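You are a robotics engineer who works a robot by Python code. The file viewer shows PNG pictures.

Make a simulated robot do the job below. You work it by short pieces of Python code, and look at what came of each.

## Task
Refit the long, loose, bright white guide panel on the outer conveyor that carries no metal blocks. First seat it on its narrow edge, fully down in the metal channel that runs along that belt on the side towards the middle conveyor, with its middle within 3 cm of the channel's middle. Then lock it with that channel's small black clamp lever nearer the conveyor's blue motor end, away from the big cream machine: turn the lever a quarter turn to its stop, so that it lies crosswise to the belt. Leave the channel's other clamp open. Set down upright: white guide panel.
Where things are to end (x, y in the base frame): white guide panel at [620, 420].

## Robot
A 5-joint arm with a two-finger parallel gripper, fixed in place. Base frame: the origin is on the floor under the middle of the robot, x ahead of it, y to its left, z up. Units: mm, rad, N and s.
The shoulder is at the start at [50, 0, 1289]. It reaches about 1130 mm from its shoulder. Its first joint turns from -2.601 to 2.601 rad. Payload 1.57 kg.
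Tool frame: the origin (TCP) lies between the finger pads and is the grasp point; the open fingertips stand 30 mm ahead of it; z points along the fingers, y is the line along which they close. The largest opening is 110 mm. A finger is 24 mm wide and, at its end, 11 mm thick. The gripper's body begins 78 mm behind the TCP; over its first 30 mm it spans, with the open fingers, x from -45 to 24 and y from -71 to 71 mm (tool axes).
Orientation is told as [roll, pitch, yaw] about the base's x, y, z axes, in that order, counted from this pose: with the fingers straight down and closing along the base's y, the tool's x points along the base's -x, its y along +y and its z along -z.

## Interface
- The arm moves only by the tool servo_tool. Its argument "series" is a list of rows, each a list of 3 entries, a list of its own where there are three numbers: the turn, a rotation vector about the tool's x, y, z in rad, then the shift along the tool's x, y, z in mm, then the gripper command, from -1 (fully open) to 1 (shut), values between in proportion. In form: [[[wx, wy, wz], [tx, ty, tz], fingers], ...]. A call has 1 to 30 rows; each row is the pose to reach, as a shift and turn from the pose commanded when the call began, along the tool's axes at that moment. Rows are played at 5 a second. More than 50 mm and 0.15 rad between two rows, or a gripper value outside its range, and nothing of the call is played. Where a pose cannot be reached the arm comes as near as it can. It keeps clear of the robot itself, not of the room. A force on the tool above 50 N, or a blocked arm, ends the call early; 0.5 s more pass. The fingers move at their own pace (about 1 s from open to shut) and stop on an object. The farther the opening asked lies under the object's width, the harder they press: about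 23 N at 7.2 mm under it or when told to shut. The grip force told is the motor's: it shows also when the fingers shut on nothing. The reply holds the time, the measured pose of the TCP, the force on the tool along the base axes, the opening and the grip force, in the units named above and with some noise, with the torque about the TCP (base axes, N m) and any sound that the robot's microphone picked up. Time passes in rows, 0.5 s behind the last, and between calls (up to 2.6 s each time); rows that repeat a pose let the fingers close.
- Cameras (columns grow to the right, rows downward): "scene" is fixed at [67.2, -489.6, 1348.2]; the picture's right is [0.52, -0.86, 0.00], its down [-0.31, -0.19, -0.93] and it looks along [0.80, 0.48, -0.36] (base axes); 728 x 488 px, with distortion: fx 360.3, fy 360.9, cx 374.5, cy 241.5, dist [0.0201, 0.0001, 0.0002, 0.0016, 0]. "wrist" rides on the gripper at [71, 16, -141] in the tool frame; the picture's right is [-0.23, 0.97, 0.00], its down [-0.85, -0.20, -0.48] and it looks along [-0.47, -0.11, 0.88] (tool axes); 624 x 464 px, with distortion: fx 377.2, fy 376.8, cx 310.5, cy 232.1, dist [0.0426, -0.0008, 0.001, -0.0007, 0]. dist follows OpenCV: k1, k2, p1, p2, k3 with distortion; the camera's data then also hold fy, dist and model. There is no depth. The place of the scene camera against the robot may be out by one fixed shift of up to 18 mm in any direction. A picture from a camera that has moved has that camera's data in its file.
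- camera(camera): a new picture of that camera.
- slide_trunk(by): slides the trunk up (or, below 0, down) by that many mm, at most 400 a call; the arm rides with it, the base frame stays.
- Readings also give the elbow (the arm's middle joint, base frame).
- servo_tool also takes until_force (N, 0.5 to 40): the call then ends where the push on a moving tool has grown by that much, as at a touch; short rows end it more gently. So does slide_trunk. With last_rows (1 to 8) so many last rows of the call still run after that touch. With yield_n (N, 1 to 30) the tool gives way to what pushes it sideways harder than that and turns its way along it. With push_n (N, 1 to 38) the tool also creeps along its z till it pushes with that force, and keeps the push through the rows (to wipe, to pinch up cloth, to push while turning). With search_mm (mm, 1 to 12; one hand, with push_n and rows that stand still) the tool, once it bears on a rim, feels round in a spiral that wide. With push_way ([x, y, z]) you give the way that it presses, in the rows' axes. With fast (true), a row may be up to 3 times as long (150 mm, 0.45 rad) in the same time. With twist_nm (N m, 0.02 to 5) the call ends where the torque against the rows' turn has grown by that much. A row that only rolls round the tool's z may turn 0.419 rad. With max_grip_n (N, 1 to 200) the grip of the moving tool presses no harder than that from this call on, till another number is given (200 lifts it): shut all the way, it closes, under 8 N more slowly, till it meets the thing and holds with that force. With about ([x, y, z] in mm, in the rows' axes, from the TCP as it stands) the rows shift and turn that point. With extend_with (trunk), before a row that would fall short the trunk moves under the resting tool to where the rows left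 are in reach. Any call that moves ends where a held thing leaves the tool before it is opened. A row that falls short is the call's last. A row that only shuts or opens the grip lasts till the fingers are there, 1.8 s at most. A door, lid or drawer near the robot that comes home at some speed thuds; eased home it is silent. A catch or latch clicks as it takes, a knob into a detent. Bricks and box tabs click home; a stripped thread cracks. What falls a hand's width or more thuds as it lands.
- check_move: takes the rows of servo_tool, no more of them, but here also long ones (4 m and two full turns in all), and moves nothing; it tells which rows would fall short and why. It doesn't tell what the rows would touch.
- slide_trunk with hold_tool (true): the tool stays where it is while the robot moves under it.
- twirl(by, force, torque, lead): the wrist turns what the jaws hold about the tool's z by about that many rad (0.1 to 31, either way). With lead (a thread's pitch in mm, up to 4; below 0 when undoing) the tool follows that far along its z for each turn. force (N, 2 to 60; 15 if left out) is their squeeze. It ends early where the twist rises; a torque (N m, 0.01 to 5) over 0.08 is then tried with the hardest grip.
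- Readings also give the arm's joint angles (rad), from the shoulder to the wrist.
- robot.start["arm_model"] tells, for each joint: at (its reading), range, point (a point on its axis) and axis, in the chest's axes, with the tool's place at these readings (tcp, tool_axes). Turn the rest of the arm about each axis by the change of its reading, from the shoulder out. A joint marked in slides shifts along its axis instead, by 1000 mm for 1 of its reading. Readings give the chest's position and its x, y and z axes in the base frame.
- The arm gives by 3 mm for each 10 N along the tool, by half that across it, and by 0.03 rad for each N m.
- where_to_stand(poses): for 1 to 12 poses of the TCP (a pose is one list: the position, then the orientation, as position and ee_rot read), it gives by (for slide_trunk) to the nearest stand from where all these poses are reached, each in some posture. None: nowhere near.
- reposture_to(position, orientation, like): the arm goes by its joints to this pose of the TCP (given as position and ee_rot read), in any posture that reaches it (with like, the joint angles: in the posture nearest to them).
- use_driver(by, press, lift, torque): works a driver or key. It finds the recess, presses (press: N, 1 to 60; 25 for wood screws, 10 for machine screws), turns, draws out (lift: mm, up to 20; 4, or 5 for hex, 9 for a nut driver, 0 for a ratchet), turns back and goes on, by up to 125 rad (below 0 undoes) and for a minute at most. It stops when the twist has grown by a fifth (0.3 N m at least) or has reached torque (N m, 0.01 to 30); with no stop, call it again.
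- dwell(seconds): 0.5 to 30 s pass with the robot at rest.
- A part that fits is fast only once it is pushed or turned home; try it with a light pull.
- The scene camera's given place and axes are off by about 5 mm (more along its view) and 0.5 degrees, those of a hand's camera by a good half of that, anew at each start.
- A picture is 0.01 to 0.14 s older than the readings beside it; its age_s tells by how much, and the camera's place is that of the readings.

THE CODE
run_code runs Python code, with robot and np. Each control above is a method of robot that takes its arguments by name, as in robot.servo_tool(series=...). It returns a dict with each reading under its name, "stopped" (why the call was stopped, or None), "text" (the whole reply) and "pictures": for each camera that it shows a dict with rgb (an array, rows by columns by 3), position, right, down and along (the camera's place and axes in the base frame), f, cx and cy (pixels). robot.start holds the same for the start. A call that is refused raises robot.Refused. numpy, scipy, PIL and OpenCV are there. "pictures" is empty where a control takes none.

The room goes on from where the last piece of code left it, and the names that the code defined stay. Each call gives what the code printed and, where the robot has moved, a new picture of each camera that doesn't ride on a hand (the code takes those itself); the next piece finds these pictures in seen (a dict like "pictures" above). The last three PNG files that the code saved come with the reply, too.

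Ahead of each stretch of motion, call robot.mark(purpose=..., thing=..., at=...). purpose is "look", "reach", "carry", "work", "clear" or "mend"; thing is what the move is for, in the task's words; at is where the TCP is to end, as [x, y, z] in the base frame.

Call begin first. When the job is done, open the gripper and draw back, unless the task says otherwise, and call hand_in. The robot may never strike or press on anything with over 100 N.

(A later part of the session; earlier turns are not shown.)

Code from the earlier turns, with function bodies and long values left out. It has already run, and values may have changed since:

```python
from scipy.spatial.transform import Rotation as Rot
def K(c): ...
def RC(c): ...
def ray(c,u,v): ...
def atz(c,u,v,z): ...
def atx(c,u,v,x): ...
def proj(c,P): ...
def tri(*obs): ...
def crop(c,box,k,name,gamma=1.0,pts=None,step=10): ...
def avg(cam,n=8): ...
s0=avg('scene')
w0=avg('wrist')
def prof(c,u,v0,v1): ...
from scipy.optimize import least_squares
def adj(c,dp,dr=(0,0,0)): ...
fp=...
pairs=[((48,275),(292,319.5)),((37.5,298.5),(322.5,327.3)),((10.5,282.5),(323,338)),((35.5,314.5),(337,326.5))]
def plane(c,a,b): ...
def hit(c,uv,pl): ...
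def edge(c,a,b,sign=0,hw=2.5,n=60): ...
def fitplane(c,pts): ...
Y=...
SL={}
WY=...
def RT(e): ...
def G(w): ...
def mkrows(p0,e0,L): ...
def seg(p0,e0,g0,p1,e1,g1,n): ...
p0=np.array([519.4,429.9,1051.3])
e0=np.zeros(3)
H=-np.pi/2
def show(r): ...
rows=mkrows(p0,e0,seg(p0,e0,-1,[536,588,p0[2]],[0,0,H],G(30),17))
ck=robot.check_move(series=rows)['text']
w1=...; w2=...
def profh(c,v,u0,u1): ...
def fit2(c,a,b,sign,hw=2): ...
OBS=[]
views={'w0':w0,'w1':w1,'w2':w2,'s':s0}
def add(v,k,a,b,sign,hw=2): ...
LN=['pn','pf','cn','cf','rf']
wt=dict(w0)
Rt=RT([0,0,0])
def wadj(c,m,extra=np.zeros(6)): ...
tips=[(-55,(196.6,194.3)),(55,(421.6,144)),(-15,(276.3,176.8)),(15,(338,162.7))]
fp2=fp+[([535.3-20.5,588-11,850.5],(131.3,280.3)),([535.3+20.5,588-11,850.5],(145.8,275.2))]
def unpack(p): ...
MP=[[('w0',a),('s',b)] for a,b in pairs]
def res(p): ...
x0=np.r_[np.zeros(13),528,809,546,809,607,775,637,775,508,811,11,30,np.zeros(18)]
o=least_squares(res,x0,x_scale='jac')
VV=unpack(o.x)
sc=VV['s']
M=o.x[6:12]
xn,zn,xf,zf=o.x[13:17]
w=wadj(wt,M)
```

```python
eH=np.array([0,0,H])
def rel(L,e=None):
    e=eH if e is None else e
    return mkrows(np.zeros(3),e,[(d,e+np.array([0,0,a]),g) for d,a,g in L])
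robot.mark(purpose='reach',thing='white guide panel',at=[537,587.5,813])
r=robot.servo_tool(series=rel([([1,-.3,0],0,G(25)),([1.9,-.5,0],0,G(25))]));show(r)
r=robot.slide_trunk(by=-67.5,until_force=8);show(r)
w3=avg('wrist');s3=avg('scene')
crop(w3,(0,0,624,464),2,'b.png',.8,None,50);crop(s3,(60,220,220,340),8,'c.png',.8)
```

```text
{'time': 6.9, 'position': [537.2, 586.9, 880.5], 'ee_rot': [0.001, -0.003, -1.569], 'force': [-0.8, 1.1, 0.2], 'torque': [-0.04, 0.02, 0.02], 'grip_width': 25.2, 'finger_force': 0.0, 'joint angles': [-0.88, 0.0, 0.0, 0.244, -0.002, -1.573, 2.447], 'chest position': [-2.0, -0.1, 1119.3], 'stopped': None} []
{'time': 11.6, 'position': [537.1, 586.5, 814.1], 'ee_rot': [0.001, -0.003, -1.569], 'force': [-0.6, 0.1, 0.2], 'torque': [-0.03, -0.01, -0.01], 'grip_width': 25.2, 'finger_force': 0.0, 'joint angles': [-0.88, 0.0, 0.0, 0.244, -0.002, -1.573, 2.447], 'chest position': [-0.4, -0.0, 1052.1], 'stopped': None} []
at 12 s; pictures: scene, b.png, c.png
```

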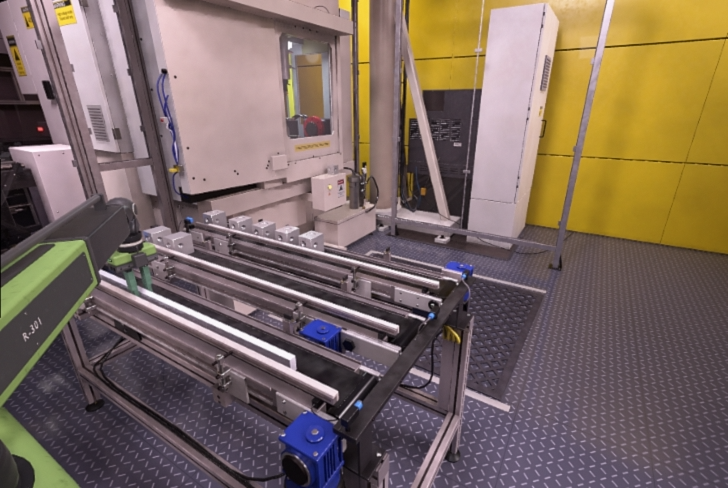

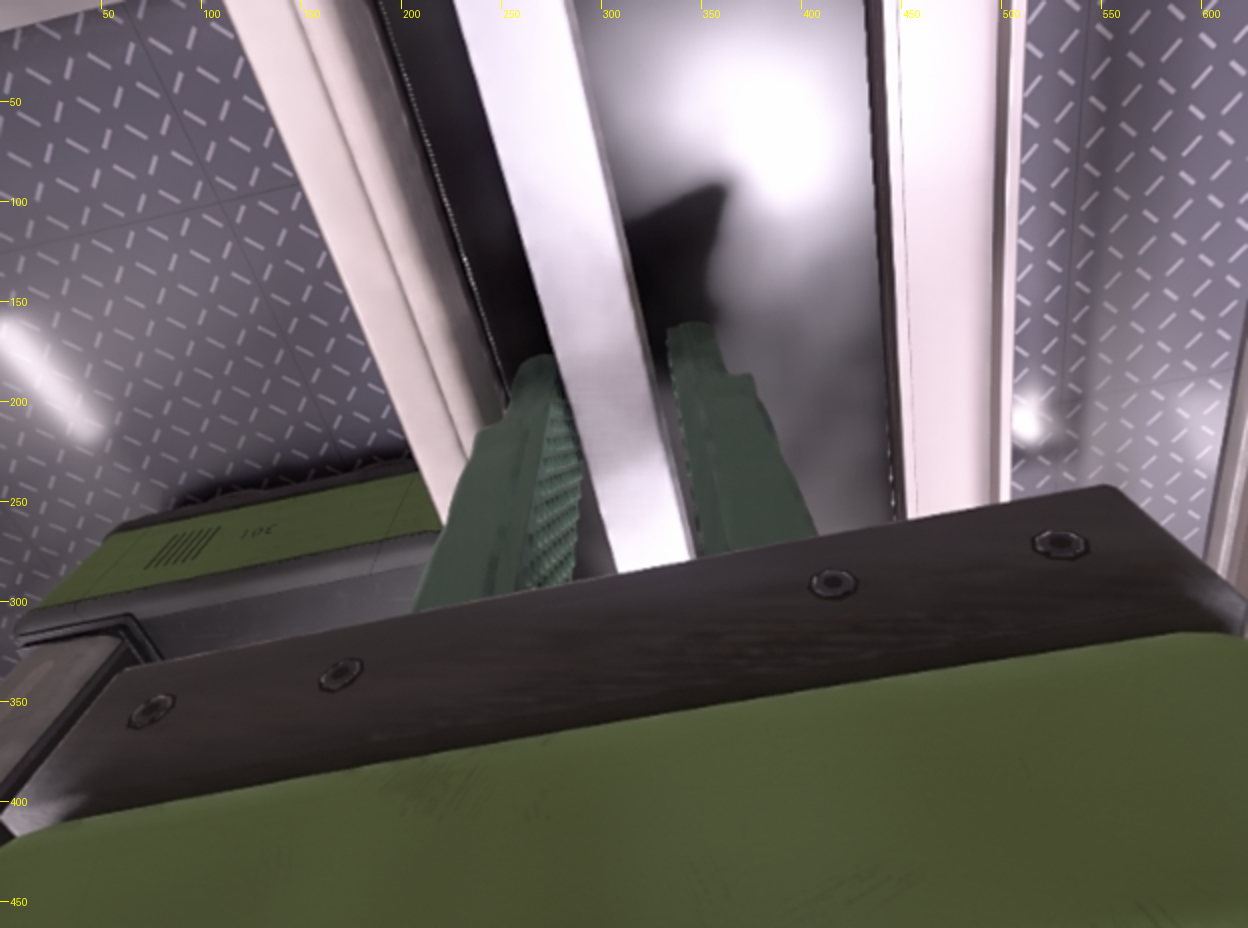

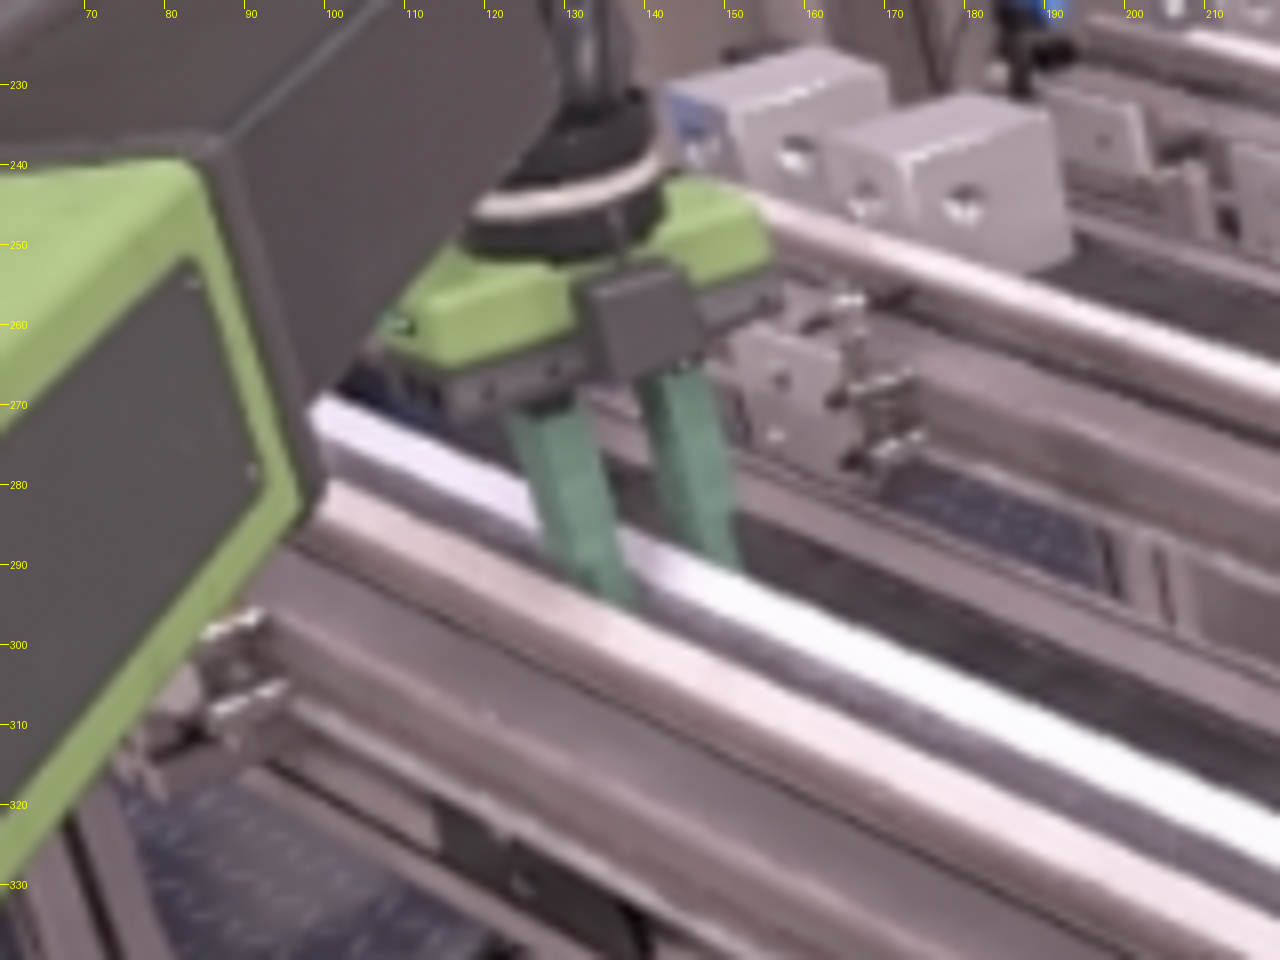

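```python
r=robot.servo_tool(series=rel([([0,0,0],0,1)]));show(r)
w4=avg('wrist',4);s4=avg('scene',4)
robot.mark(purpose='carry',thing='white guide panel',at=[620,420,814])
r=robot.slide_trunk(by=30);show(r)
w5=avg('wrist');s5=avg('scene')
print(robot.camera(camera='wrist')['text'])
crop(w5,(0,0,624,464),2,'b.png',.8,None,50);crop(s5,(60,220,400,420),5,'c.png',.8)
```

```text
{'time': 12.6, 'position': [536.4, 587.1, 813.5], 'ee_rot': [-0.002, -0.004, -1.567], 'force': [-2.4, -0.3, 0.1], 'torque': [-0.02, 0.06, -0.03], 'grip_width': 17.7, 'finger_force': 23.1, 'joint angles': [-0.88, 0.0, 0.0, 0.244, 0.0, -1.574, 2.447], 'chest position': [-0.6, -0.0, 1052.1], 'stopped': None} ['mean force: [-0.95, -0.18, 0.09]']
{'time': 13.7, 'position': [538.8, 587.8, 844.4], 'ee_rot': [0.001, -0.003, -1.568], 'force': [1.1, -0.2, -7.4], 'torque': [-0.04, 0.0, 0.0], 'grip_width': 17.7, 'finger_force': 23.3, 'joint angles': [-0.878, 0.0, 0.0, 0.244, -0.003, -1.574, 2.447], 'chest position': [-0.0, -0.2, 1082.3], 'stopped': None} []
taken
at 14 s; pictures: scene, b.png, c.png
```

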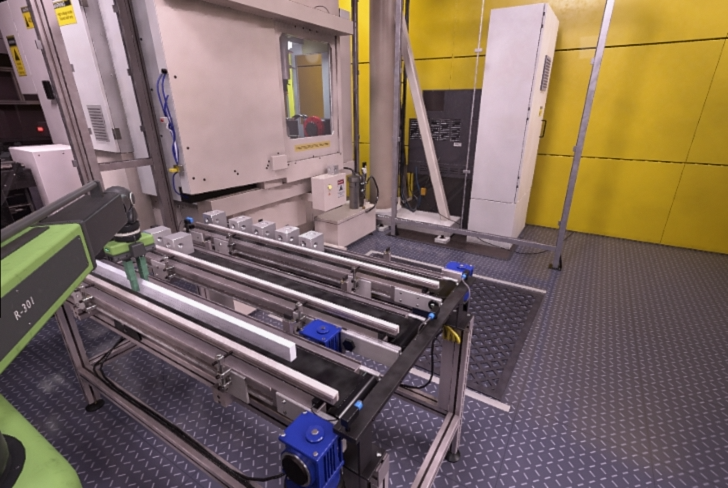

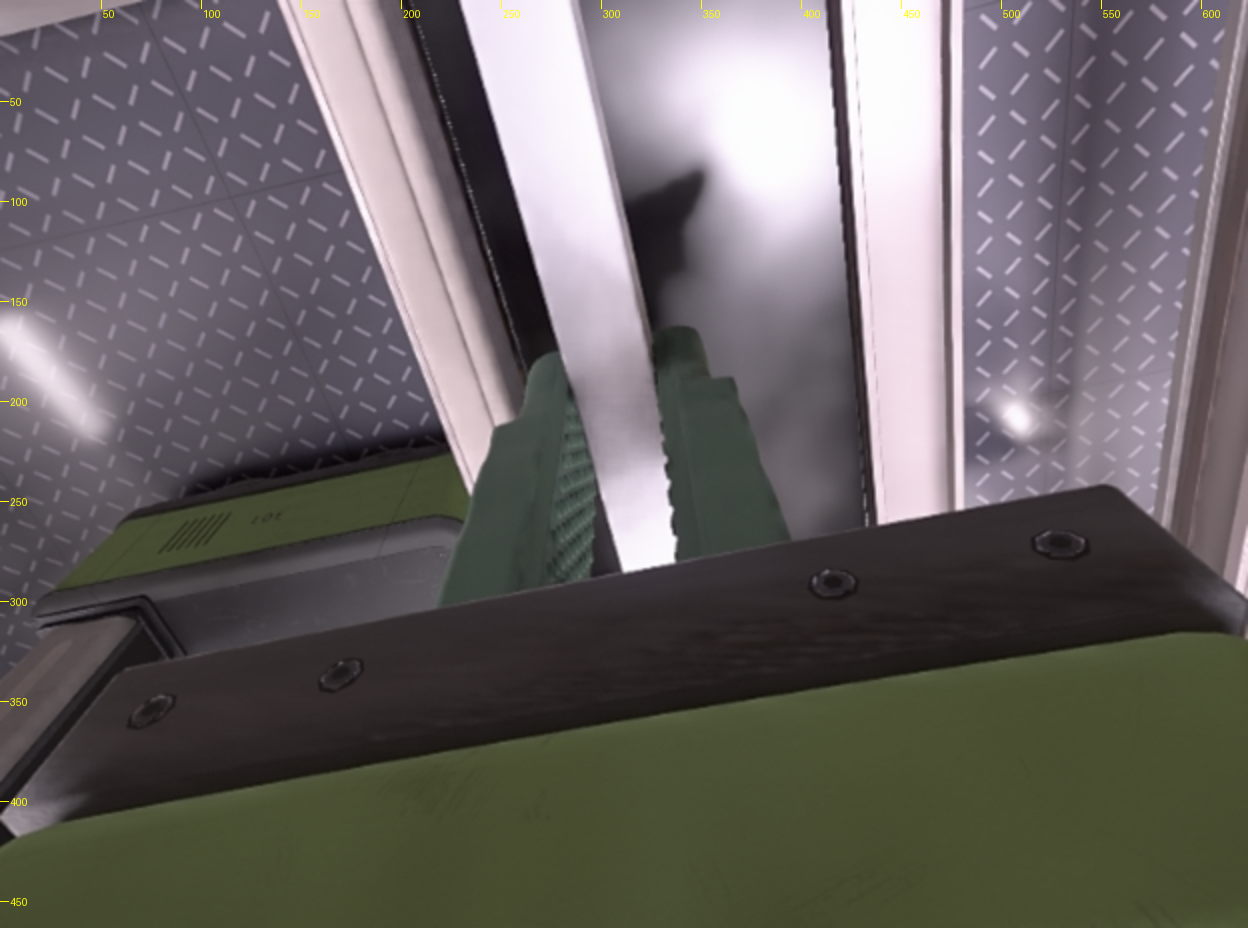

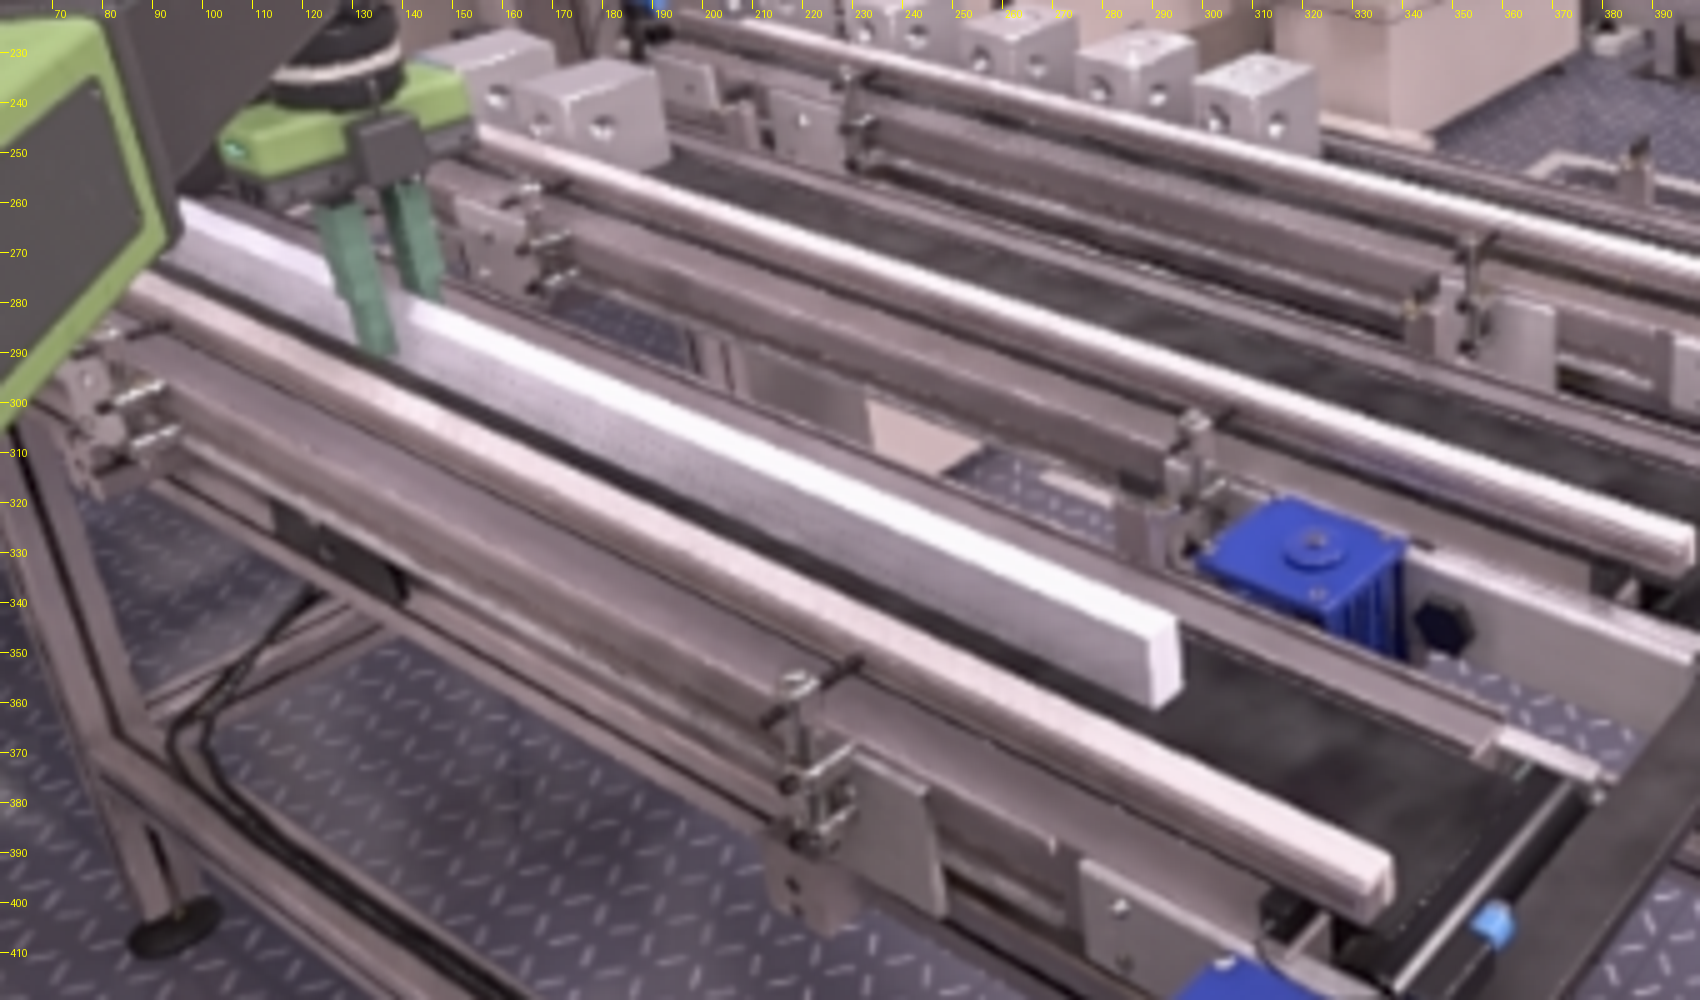

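```python
def aty(c,u,v,y):
    d=ray(c,u,v);o=np.array(c['position']);return o+d*(y-o[1])/d[1]
print([aty(sc,*p,-9).round(1) for p in[(289.3,346.7),(294.6,342.5),(290.7,361.8),(296.2,357)]])
def ss(t): t=np.clip(t,0,1);return t**3*(10-15*t+6*t*t)
n=22;L=[([79*ss((i/n-.3)/.7),-167.3*ss(i/n/.8),0],0,1) for i in range(1,n+1)]
rows=rel(L);ck=robot.check_move(series=rows)['text'];print(ck)
if 'would fall' not in ck:
    r=robot.servo_tool(series=rows);show(r)
    w6=avg('wrist');s6=avg('scene')
    crop(w6,(0,0,624,464),2,'b.png',1,None,50);crop(s6,(60,220,400,420),5,'c.png',.8)
```

```text
[array([533.3,  -9. , 838.6]), array([549.8,  -9. , 838.7]), array([532.9,  -9. , 799. ]), array([550.4,  -9. , 799.5])]
every row is in reach
{'time': 18.3, 'position': [615.8, 421.2, 844.2], 'ee_rot': [-0.002, -0.001, -1.572], 'force': [0.2, -1.2, -7.4], 'torque': [0.02, -0.01, 0.01], 'grip_width': 17.7, 'finger_force': 23.0, 'joint angles': [-0.639, 0.0, 0.0, 0.185, 0.0, -1.573, 2.213], 'chest position': [-0.0, -0.4, 1082.1], 'stopped': None} []
at 18 s; pictures: scene, b.png, c.png
```

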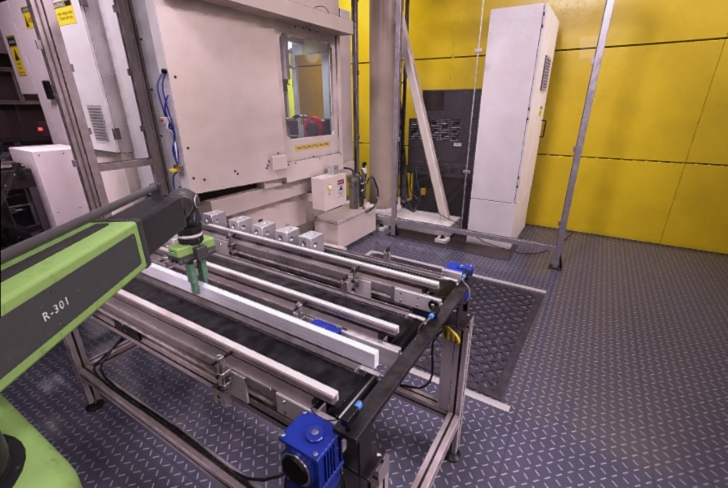

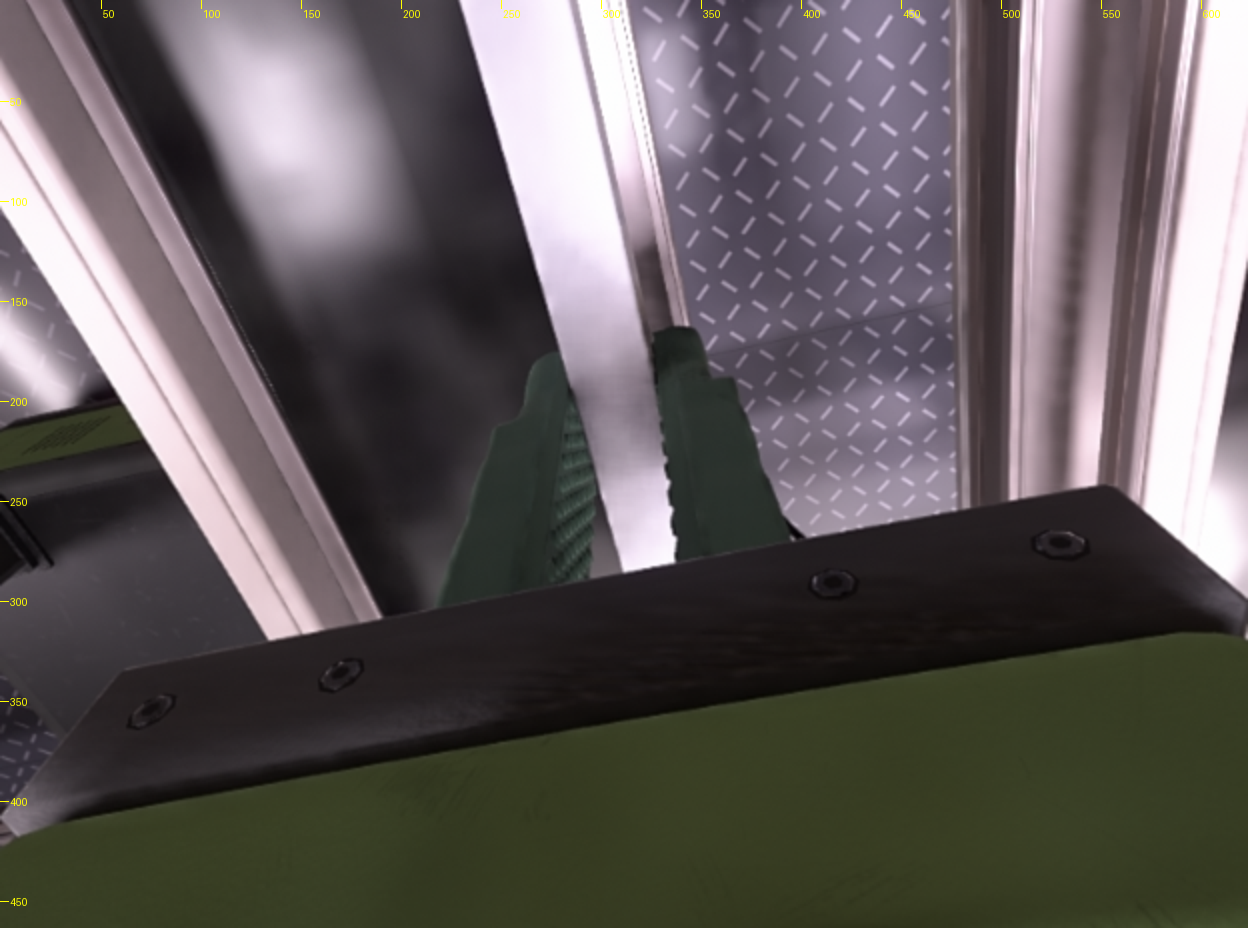

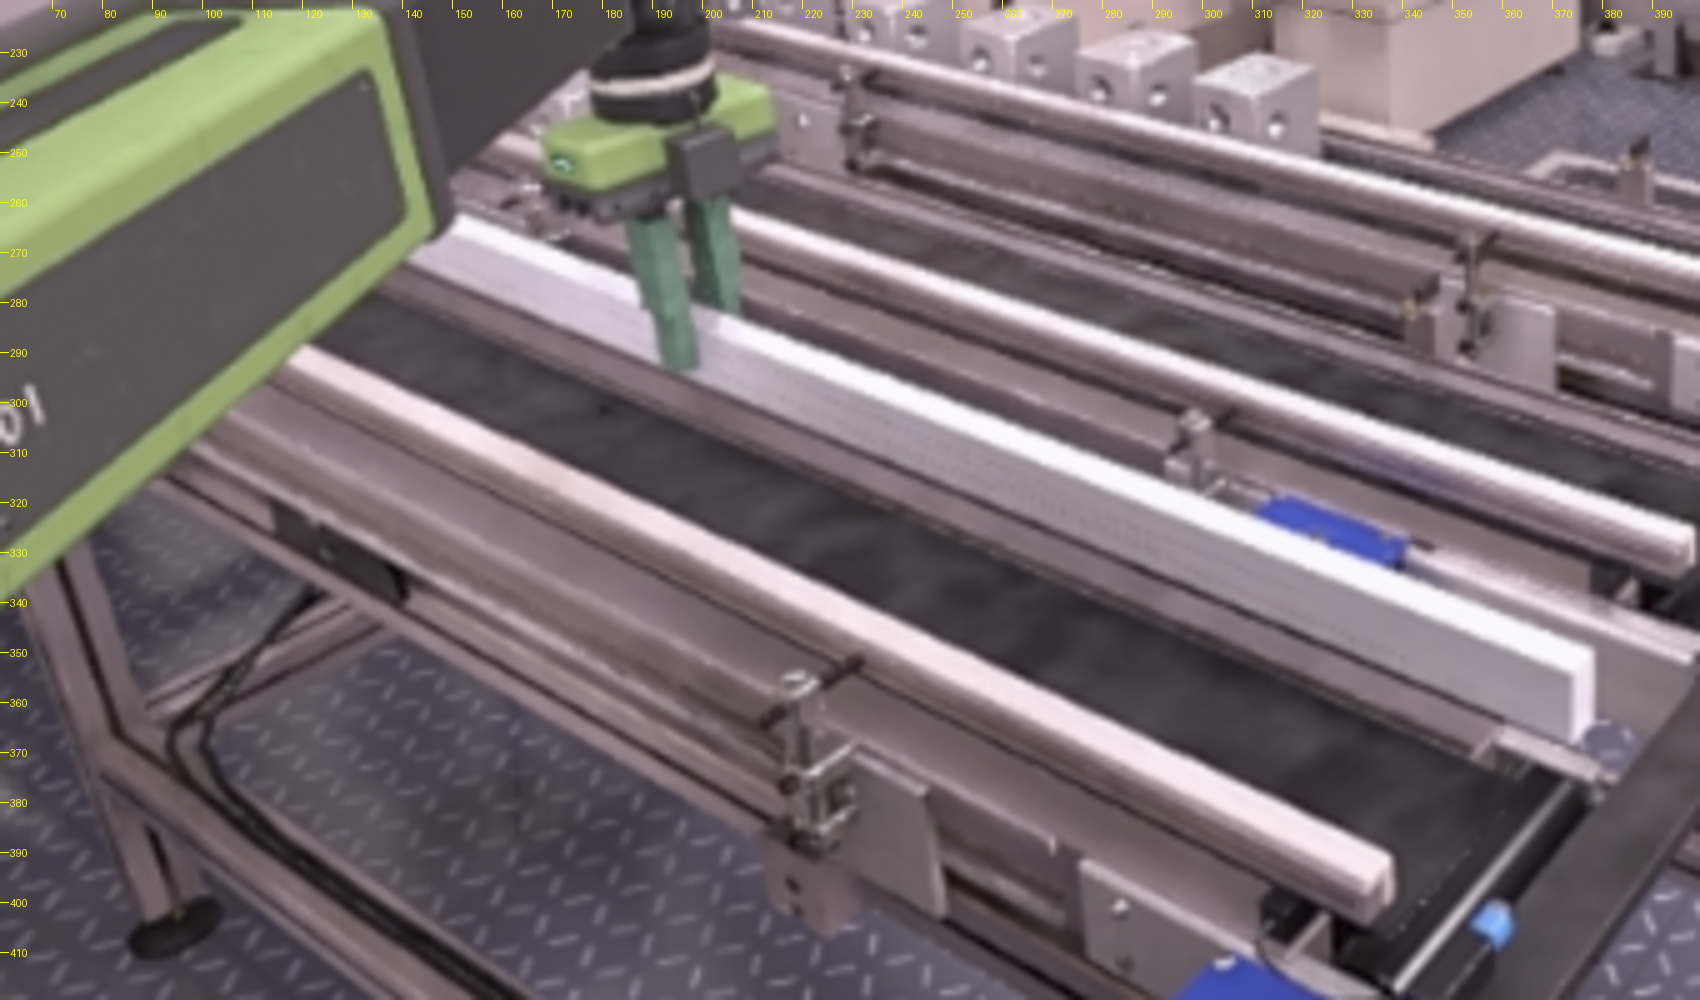

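```python
profh(w6,5,225,320);profh(w6,150,268,348)
views.update(w3=w3,w5=w5,w6=w6)
def pred(v,x,z,v0,v1):
    c=wadj(views[v],M) if isinstance(v,str) else v;ys=np.linspace(c['position'][1]+30,c['position'][1]-400,400);q=proj(c,np.c_[np.full(400,x),ys,np.full(400,z)])
    return [(np.interp(t,q[:,1],q[:,0]),t) for t in(v0,v1)]
for v in('w3','w5'):
    add(v,'cn',*pred(v,606.5,777.5,6,240),-1,3);add(v,'cf',*pred(v,634.3,777.5,6,240),1,3)
add('w3','pn',*pred('w3',527.9,808.3,6,275),-1,3)
add('w6','cf',(312,5),(341.3,150),1,2)
o=least_squares(res,np.r_[o.x,np.zeros(18)],x_scale='jac');print(o.x[:25].round(4),np.round(o.fun,1))
VV=unpack(o.x);sc=VV['s'];M=o.x[6:12]
def wline(c,a,b,sign,z,hw=2.5):
    p,sd=fit2(c,a,b,sign,hw);A,B=[atz(c,*q,z) for q in p];return A.round(2),B.round(2),'dx/dy',round((A[0]-B[0])/(A[1]-B[1]),4),round(sd,2)
for nm,c,z in(('w3',VV['w3'],808.3),('w5',VV['w5'],838.6),('w6',VV['w6'],838.6)):
    print(nm,'pn',wline(c,(230.3-(2.5 if nm=='w3' else 0),5),(309.7-(2.5 if nm=='w3' else 0),280),-1,z))
    for v,k,p in OBS:
        if v==nm and k[0]=='c':
            A,B=[atz(c,*q,o.x[18]) for q in p];print(k,A.round(2),B.round(2),round((A[0]-B[0])/(A[1]-B[1]),4))
print([aty(sc,*p,-175.5).round(1) for p in[(374.2,353.7),(378.3,349.3),(374.4,367.9),(378.5,363.5)]])
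def sline(c,a,b,sign=0,hw=2):
    c=dict(sc,rgb=c['rgb']);n,sd,p=fitplane(c,edge(c,a,b,sign,hw));return n*np.sign(n[0]),round(sd,2)
print('s0 pn',sline(s0,*Y['pn']),'s5',sline(s5,(142,282.7),(287,345.7),-1),'s6',sline(s6,(203,285.3),(372,352.8),-1),'chan',sline(s0,(150,282),(350,368),-1))
```

```text
5 225:62 226:60 227:59 228:57 229:53 230:82 231:174 232:237 233:244 234:241 235:239 236:238 237:237 238:236 239:236 240:237 241:237 242:237 243:237 244:237 245:237 246:237 247:237 248:238 249:237 250:238 251:238 252:238 253:238 254:238 255:238 256:239 257:239 258:239 259:240 260:240 261:241 262:241 263:242 264:243 265:244 266:245 267:245 268:246 269:247 270:247 271:248 272:249 273:250 274:250 275:251 276:251 277:251 278:251 279:252 280:252 281:253 282:253 283:252 284:246 285:222 286:180 287:167 288:167 289:192 290:244 291:254 292:254 293:253 294:254 295:254 296:253 297:254 298:253 299:254 300:253 301:253 302:252 303:251 304:240 305:234 306:253 307:254 308:254 309:252 310:222 311:236 312:253 313:225 314:155 315:129 316:127 317:127 318:127 319:126
150 268:31 269:31 270:29 271:29 272:85 273:182 274:219 275:221 276:215 277:212 278:209 279:207 280:206 281:205 282:205 283:206 284:206 285:206 286:206 287:206 288:206 289:205 290:205 291:205 292:205 293:206 294:206 295:206 296:208 297:208 298:208 299:208 300:208 301:209 302:210 303:212 304:213 305:213 306:213 307:215 308:216 309:217 310:217 311:217 312:218 313:218 314:219 315:218 316:208 317:179 318:130 319:101 320:96 321:93 322:86 323:86 324:85 325:82 326:78 327:72 328:66 329:62 330:59 331:55 332:52 333:57 334:92 335:132 336:141 337:142 338:134 339:128 340:153 341:147 342:116 343:99 344:97 345:98 346:98 347:100
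w3 cn [[441.3, 6.0], [452.2, 240.0]] 0.08
w3 cf [[512.5, 6.0], [504.5, 239.9]] 0.11
w5 cn [[420.3, 6.0], [436.6, 240.0]] 0.09
w5 cf [[480.7, 6.0], [481.4, 240.0]] 0.07
w3 pn [[228.2, 6.3], [305.7, 275.1]] 0.16
w6 cf [[313.1, 4.8], [341.5, 149.9]] 0.1
[ 10.5942  -4.0704 -15.8918  -0.0016   0.002   -0.0045  -0.3376   2.4595  -1.494   -0.0037   0.0044  -0.0016   0.0009 527.9205 807.9244 546.0684 807.9414
 606.9803 776.1016 634.9109 776.0796 510.9914 797.0157  10.6852  29.1897] [ 1.   0.6 -0.3 -0.8  0.9  0.   0.6 -0.6 -0.9  0.  -0.4 -0.7 -0.1  0.5 -0.2  0.2 -0.1  0.1 -0.1  0.  -0.  -0.  -0.  -0.  -0.2  0.6 -0.2  0.3  0.1  0.7 -1.1
  0.4 -0.3 -0.5 -1.4 -0.7 -1.6 -0.4 -0.  -0.2 -0.1 -0.   0.1  0.   0.3  0.2  0.   0.1 -0.  -0.   0.2  0.1 -1.1  1.3  0.1  0.1 -0.5  0.2 -1.4  1.4  0.8 -1.
 -0.  -0.   0.2 -0.9  0.4 -0.4 -0.  -0.1  0.5  0.1  0.3  0.   0.  -0.4  0.2 -0.5 -0.   0.3 -0.2  0.1  0.   0.1  0.8 -0.5  0.6  0.1 -0.4 -0.2 -1.1  0.4  0.9
 -0.3 -1.3 -0.3  0.3 -0.7 -0.1  1.  -0.6 -0.9  1.1 -0.4  0.2 -0.2 -0.3  0.2 -0.1  0.2  0.9  0.   0.1 -0.6 -0.   0.2  0.4  0.   0.  -0.  -0.  -0.1 -0.4 -0.
 -0.  -0.3 -0.2  0.2 -0.  -0.7  1.  -0.   0.2 -1.1 -0.1 -0.1  0.1 -0.   0.   0.1  0.   0.1 -0.  -0.1  0.1]
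w3 pn (array([527.81, 668.24, 808.3 ]), array([527.89, 551.94, 808.3 ]), 'dx/dy', np.float64(-0.0007), np.float64(0.09))
cn [606.91 650.78 776.1 ] [606.95 537.63 776.1 ] -0.0004
cf [634.77 644.   776.1 ] [634.77 531.32 776.1 ] 0.0001
w5 pn (array([528.87, 667.91, 838.6 ]), array([529.04, 549.97, 838.6 ]), 'dx/dy', np.float64(-0.0015), np.float64(0.1))
cn [606.9  651.42 776.1 ] [606.83 518.09 776.1 ] 0.0005
cf [634.76 644.67 776.1 ] [634.99 511.67 776.1 ] -0.0017
w6 pn (array([606.83, 501.72, 838.6 ]), array([606.56, 384.27, 838.6 ]), 'dx/dy', np.float64(0.0023), np.float64(0.11))
cf [634.92 497.39 776.1 ] [635.01 425.04 776.1 ] -0.0012
[array([ 610.9, -175.5,  835.1]), array([ 628. , -175.5,  834.8]), array([ 611.6, -175.5,  797.5]), array([ 629.1, -175.5,  796.5])]
s0 pn (array([0.75828283, 0.00059666, 0.65192545]), np.float64(0.05)) s5 (array([0.73506309, 0.00231938, 0.67799475]), np.float64(0.05)) s6 (array([ 0.68429975, -0.00302389,  0.72919456]), np.float64(0.06)) chan (array([ 0.72449108, -0.0001384 ,  0.68928416]), np.float64(0.07))
at 18 s; pictures: none, as the robot has not moved
```

```python
r=robot.servo_tool(series=rel([([5.0*f,-.6*f,0],0.0038*f,1) for f in(.3,.75,1)]));show(r)
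r=robot.slide_trunk(by=-17);show(r)
w7=avg('wrist');s7=avg('scene')
c=wadj(w7,M);z=838.6-17
print('pn',wline(c,(230.3,5),(309.7,280),-1,z));print('cf',wline(c,*pred(c,634.9,776.1,5,150),1,776.1))
print('s7',sline(s7,*proj(sc,[[612,390,z],[612,-170,z]]),-1,2.5))
crop(w7,(150,0,450,300),4,'b.png',1,None,50);crop(s7,(130,240,400,400),6,'c.png',.8)
```

```text
{'time': 19.4, 'position': [621.4, 418.8, 844.9], 'ee_rot': [-0.002, -0.001, -1.567], 'force': [-0.2, -0.1, -7.4], 'torque': [0.0, 0.04, -0.07], 'grip_width': 17.7, 'finger_force': 23.1, 'joint angles': [-0.632, 0.0, 0.0, 0.19, 0.0, -1.573, 2.199], 'chest position': [-0.0, -0.4, 1082.1], 'stopped': None} []
{'time': 20.2, 'position': [622.6, 419.4, 827.3], 'ee_rot': [-0.002, -0.003, -1.567], 'force': [-1.0, -0.6, -7.5], 'torque': [-0.06, 0.03, -0.16], 'grip_width': 17.7, 'finger_force': 23.3, 'joint angles': [-0.632, 0.0, 0.0, 0.19, 0.0, -1.574, 2.201], 'chest position': [0.4, -0.3, 1065.1], 'stopped': None} []
pn (array([614.65, 500.81, 821.6 ]), array([614.88, 383.55, 821.6 ]), 'dx/dy', np.float64(-0.0019), np.float64(0.15))
cf (array([634.37, 497.69, 776.1 ]), array([635.43, 431.39, 776.1 ]), 'dx/dy', np.float64(-0.0159), np.float64(0.69))
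s7 (array([0.68759852, 0.00165169, 0.72608921]), np.float64(0.05))
at 20 s; pictures: scene, b.png, c.png
```

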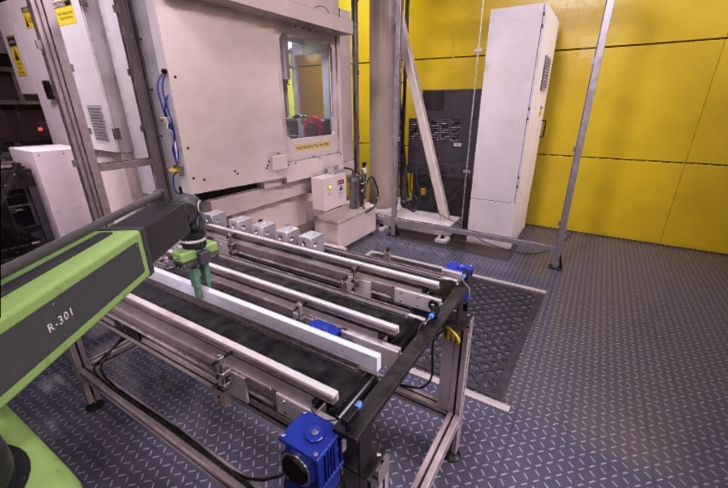

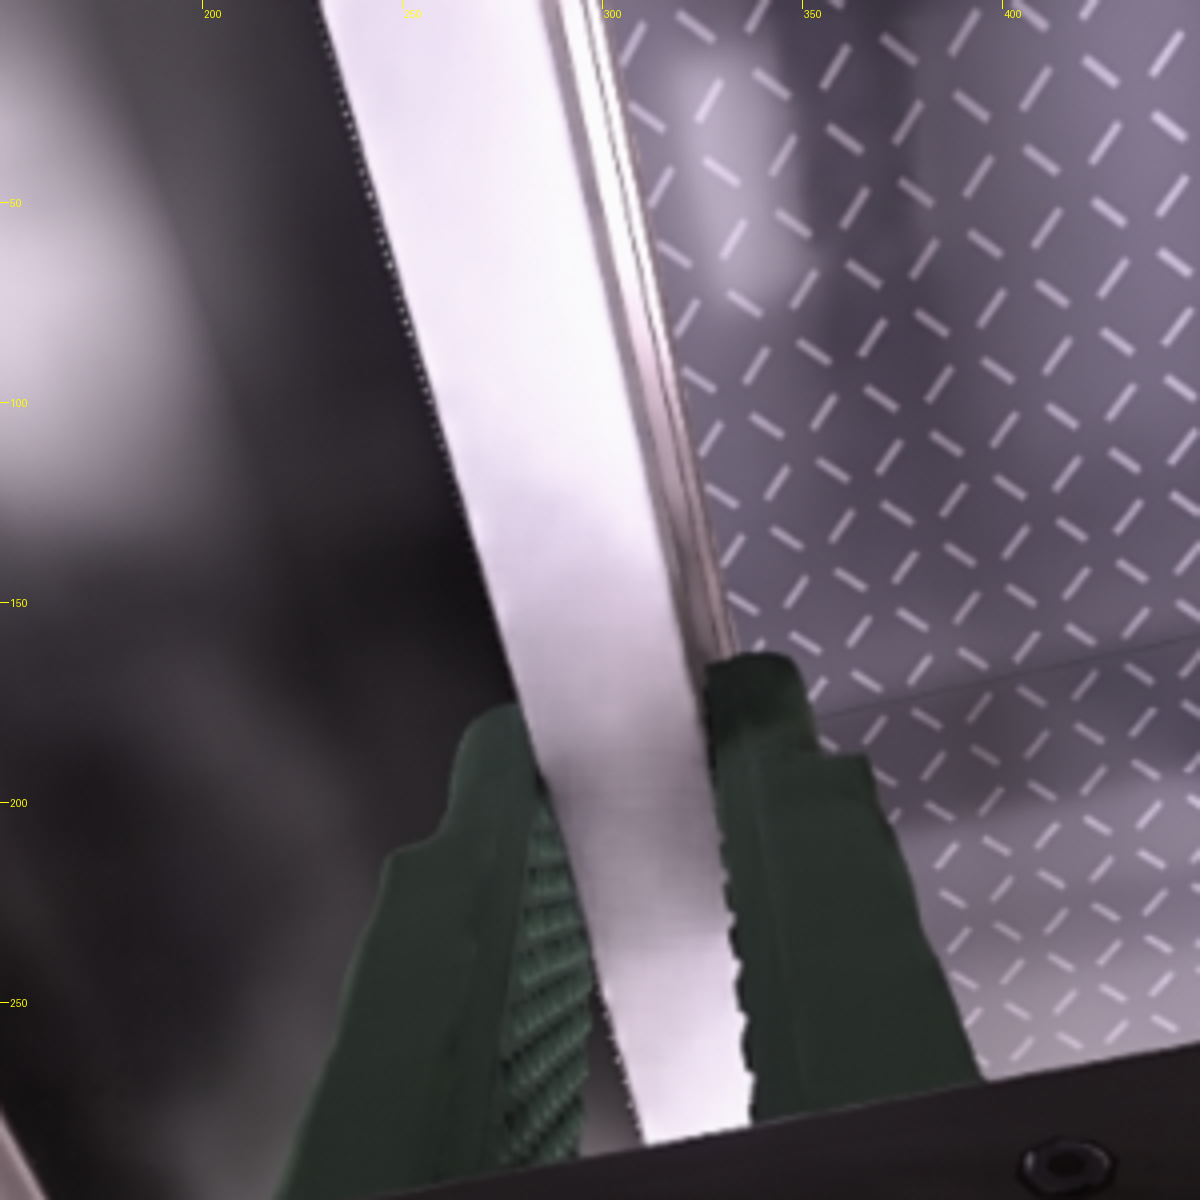

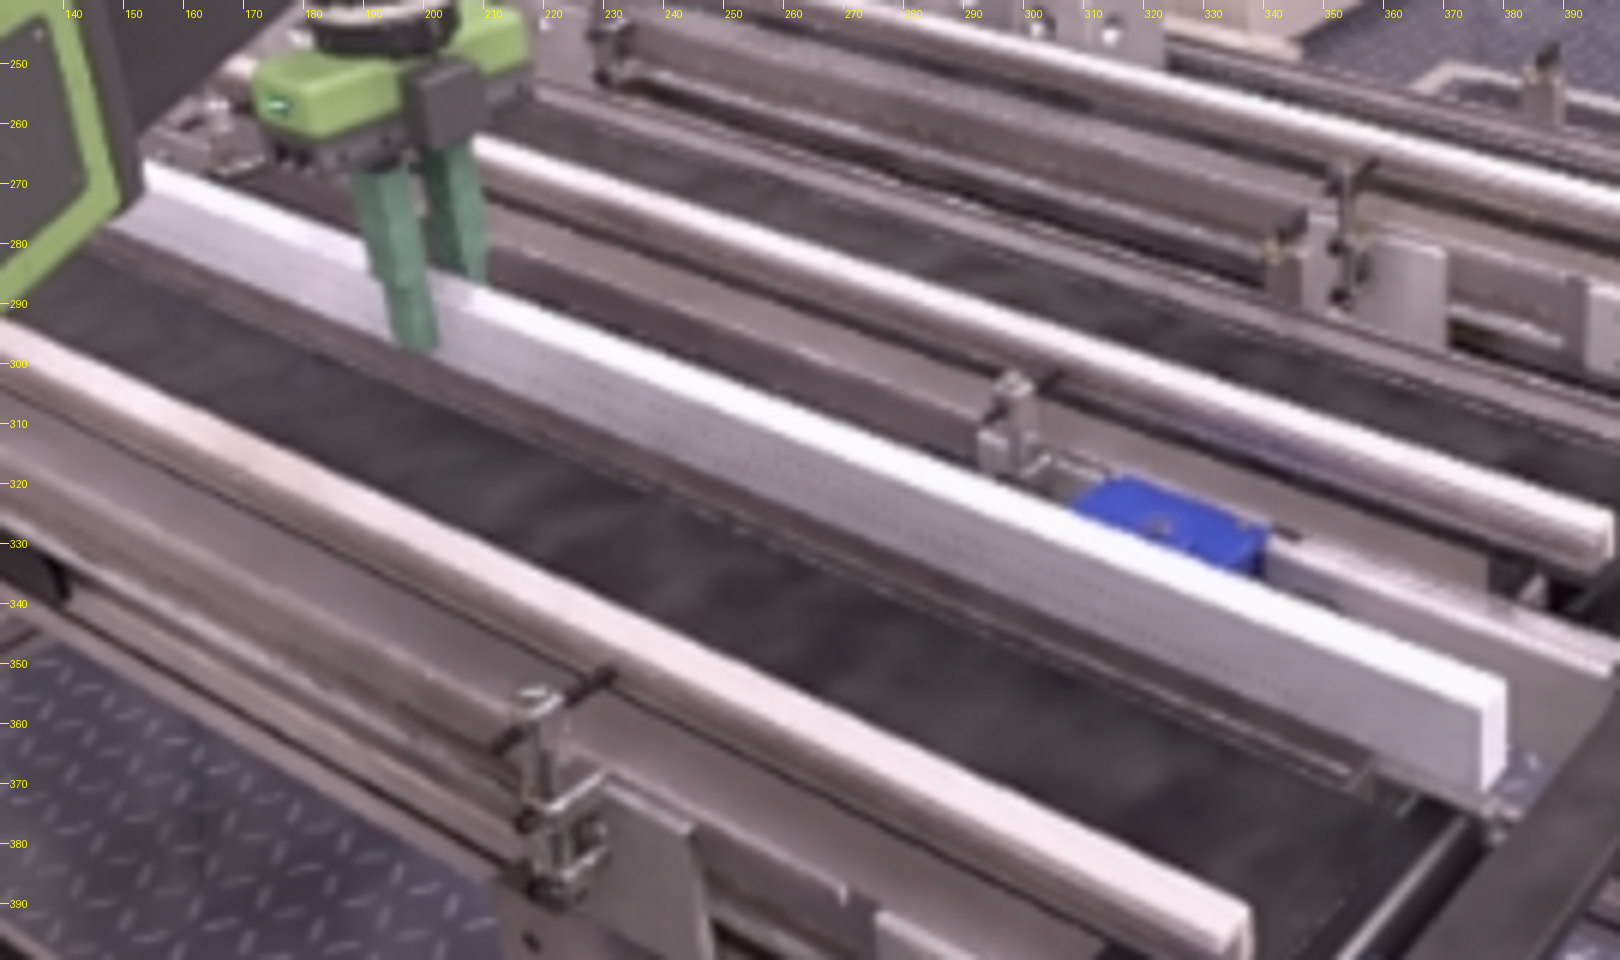

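```python
profh(w7,8,225,310);profh(w7,70,290,322)
print('cf',wline(c,(301.5,5),(315.3,75),1,776.1,1.5),wline(c,(317.5,85),(333,155),1,776.1,1.5))
for u in(285.5,290.5,296.5,300.5,302.3): print(u,atz(c,u,8,776.1).round(1),atz(c,u,8,782.5).round(1),atz(c,u,8,821.6).round(1))
profh(w3,200,440,512)
for u in(444,450.3,455,496,501.5,506): print(u,atz(VV['w3'],u,200,776.1).round(1),atz(VV['w3'],u,200,769).round(1))
print(w7['position'],w6['position'])
```

```text
8 225:49 226:48 227:47 228:46 229:47 230:56 231:62 232:154 233:233 234:240 235:235 236:233 237:232 238:231 239:230 240:231 241:232 242:232 243:232 244:232 245:233 246:233 247:233 248:233 249:234 250:234 251:235 252:235 253:236 254:236 255:236 256:236 257:236 258:236 259:236 260:236 261:236 262:237 263:237 264:238 265:239 266:240 267:240 268:241 269:242 270:242 271:243 272:243 273:244 274:245 275:245 276:246 277:247 278:247 279:248 280:248 281:248 282:249 283:249 284:247 285:237 286:210 287:162 288:154 289:153 290:149 291:195 292:247 293:250 294:250 295:250 296:232 297:183 298:222 299:249 300:237 301:164 302:132 303:130 304:125 305:124 306:124 307:135 308:165 309:181
70 290:250 291:249 292:249 293:250 294:250 295:250 296:250 297:250 298:250 299:242 300:210 301:161 302:151 303:149 304:164 305:237 306:249 307:249 308:248 309:228 310:182 311:225 312:248 313:215 314:141 315:134 316:128 317:127 318:129 319:130 320:131 321:133
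cf (array([636.59, 497.2 , 776.1 ]), array([636.6 , 468.35, 776.1 ]), 'dx/dy', np.float64(-0.0003), np.float64(0.07)) (array([636.58, 458.73, 776.1 ]), array([637.04, 429.98, 776.1 ]), 'dx/dy', np.float64(-0.016), np.float64(0.02))
285.5 [630.1 497.6 776.1] [630.4 497.4 782.5] [632.3 496.  821.6]
290.5 [632.2 497.2 776.1] [632.5 496.9 782.5] [633.9 495.6 821.6]
296.5 [634.8 496.6 776.1] [635.  496.4 782.5] [635.9 495.2 821.6]
300.5 [636.5 496.2 776.1] [636.6 496.  782.5] [637.2 494.9 821.6]
302.3 [637.3 496.  776.1] [637.4 495.8 782.5] [637.8 494.7 821.6]
200 440:41 441:40 442:41 443:36 444:27 445:34 446:43 447:38 448:37 449:50 450:124 451:224 452:231 453:229 454:228 455:212 456:202 457:223 458:225 459:225 460:225 461:226 462:226 463:227 464:228 465:228 466:229 467:229 468:230 469:230 470:230 471:230 472:230 473:230 474:231 475:231 476:232 477:232 478:233 479:233 480:233 481:233 482:231 483:228 484:224 485:219 486:212 487:204 488:196 489:187 490:178 491:170 492:164 493:161 494:151 495:113 496:102 497:104 498:103 499:111 500:168 501:230 502:238 503:238 504:238 505:223 506:192 507:198 508:210 509:222 510:231 511:235
444 [603.9 563.1 776.1] [605.9 559.4 769. ]
450.3 [607.1 562.4 776.1] [609.2 558.7 769. ]
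455 [609.5 561.8 776.1] [611.7 558.1 769. ]
496 [630.  557.1 776.1] [633.1 553.1 769. ]
501.5 [632.8 556.4 776.1] [635.9 552.5 769. ]
506 [635.  555.9 776.1] [638.2 551.9 769. ]
[640.1 491.9 968.9] [632.4 492.5 986.3]
at 20 s; pictures: none, as the robot has not moved
```

```python
r=robot.servo_tool(series=rel([([-.8,0,0],-0.0012,1)]));show(r)
r=robot.slide_trunk(by=-18,until_force=12);show(r)
w8=avg('wrist');s8=avg('scene')
c=wadj(w8,M);z=808
print('pn',wline(c,(230.3,5),(309.7,280),-1,z));profh(w8,8,222,312)
print('s8',sline(s8,*proj(sc,[[612,390,z],[612,-170,z]]),-1,2.5))
crop(w8,(150,0,450,300),4,'b.png',1,None,50);crop(s8,(130,240,400,400),6,'c.png',.8)
```

```text
{'time': 20.5, 'position': [622.5, 419.3, 827.3], 'ee_rot': [-0.002, -0.001, -1.567], 'force': [-0.1, -0.3, -8.0], 'torque': [-0.04, 0.02, -0.05], 'grip_width': 17.7, 'finger_force': 23.2, 'joint angles': [-0.632, 0.0, 0.0, 0.19, 0.0, -1.574, 2.201], 'chest position': [0.4, -0.3, 1065.1], 'stopped': None} []
{'time': 22.4, 'position': [621.3, 418.7, 815.1], 'ee_rot': [-0.001, -0.002, -1.57], 'force': [-1.3, -0.5, -7.7], 'torque': [0.05, 0.03, -0.22], 'grip_width': 17.7, 'finger_force': 22.8, 'joint angles': [-0.634, 0.0, 0.0, 0.188, 0.0, -1.574, 2.201], 'chest position': [-0.6, 0.1, 1053.5], 'stopped': 'the force on the tool changed by as much as was asked; the commanded pose is now the measured one'} []
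pn (array([612.27, 499.92, 808.  ]), array([613.28, 381.05, 808.  ]), 'dx/dy', np.float64(-0.0085), np.float64(1.67))
8 222:49 223:47 224:47 225:55 226:50 227:76 228:164 229:198 230:196 231:196 232:212 233:233 234:235 235:231 236:229 237:228 238:227 239:227 240:227 241:229 242:230 243:230 244:231 245:232 246:232 247:233 248:233 249:232 250:233 251:233 252:234 253:234 254:235 255:234 256:234 257:233 258:234 259:234 260:234 261:234 262:235 263:235 264:236 265:237 266:238 267:238 268:239 269:240 270:241 271:242 272:243 273:244 274:245 275:246 276:246 277:247 278:247 279:247 280:248 281:248 282:248 283:248 284:245 285:234 286:203 287:153 288:144 289:142 290:141 291:208 292:248 293:250 294:250 295:250 296:244 297:191 298:197 299:247 300:249 301:207 302:145 303:145 304:134 305:123 306:123 307:122 308:130 309:159 310:179 311:165
s8 (array([0.69662539, 0.00231167, 0.71743134]), np.float64(0.06))
at 22 s; pictures: scene, b.png, c.png
```

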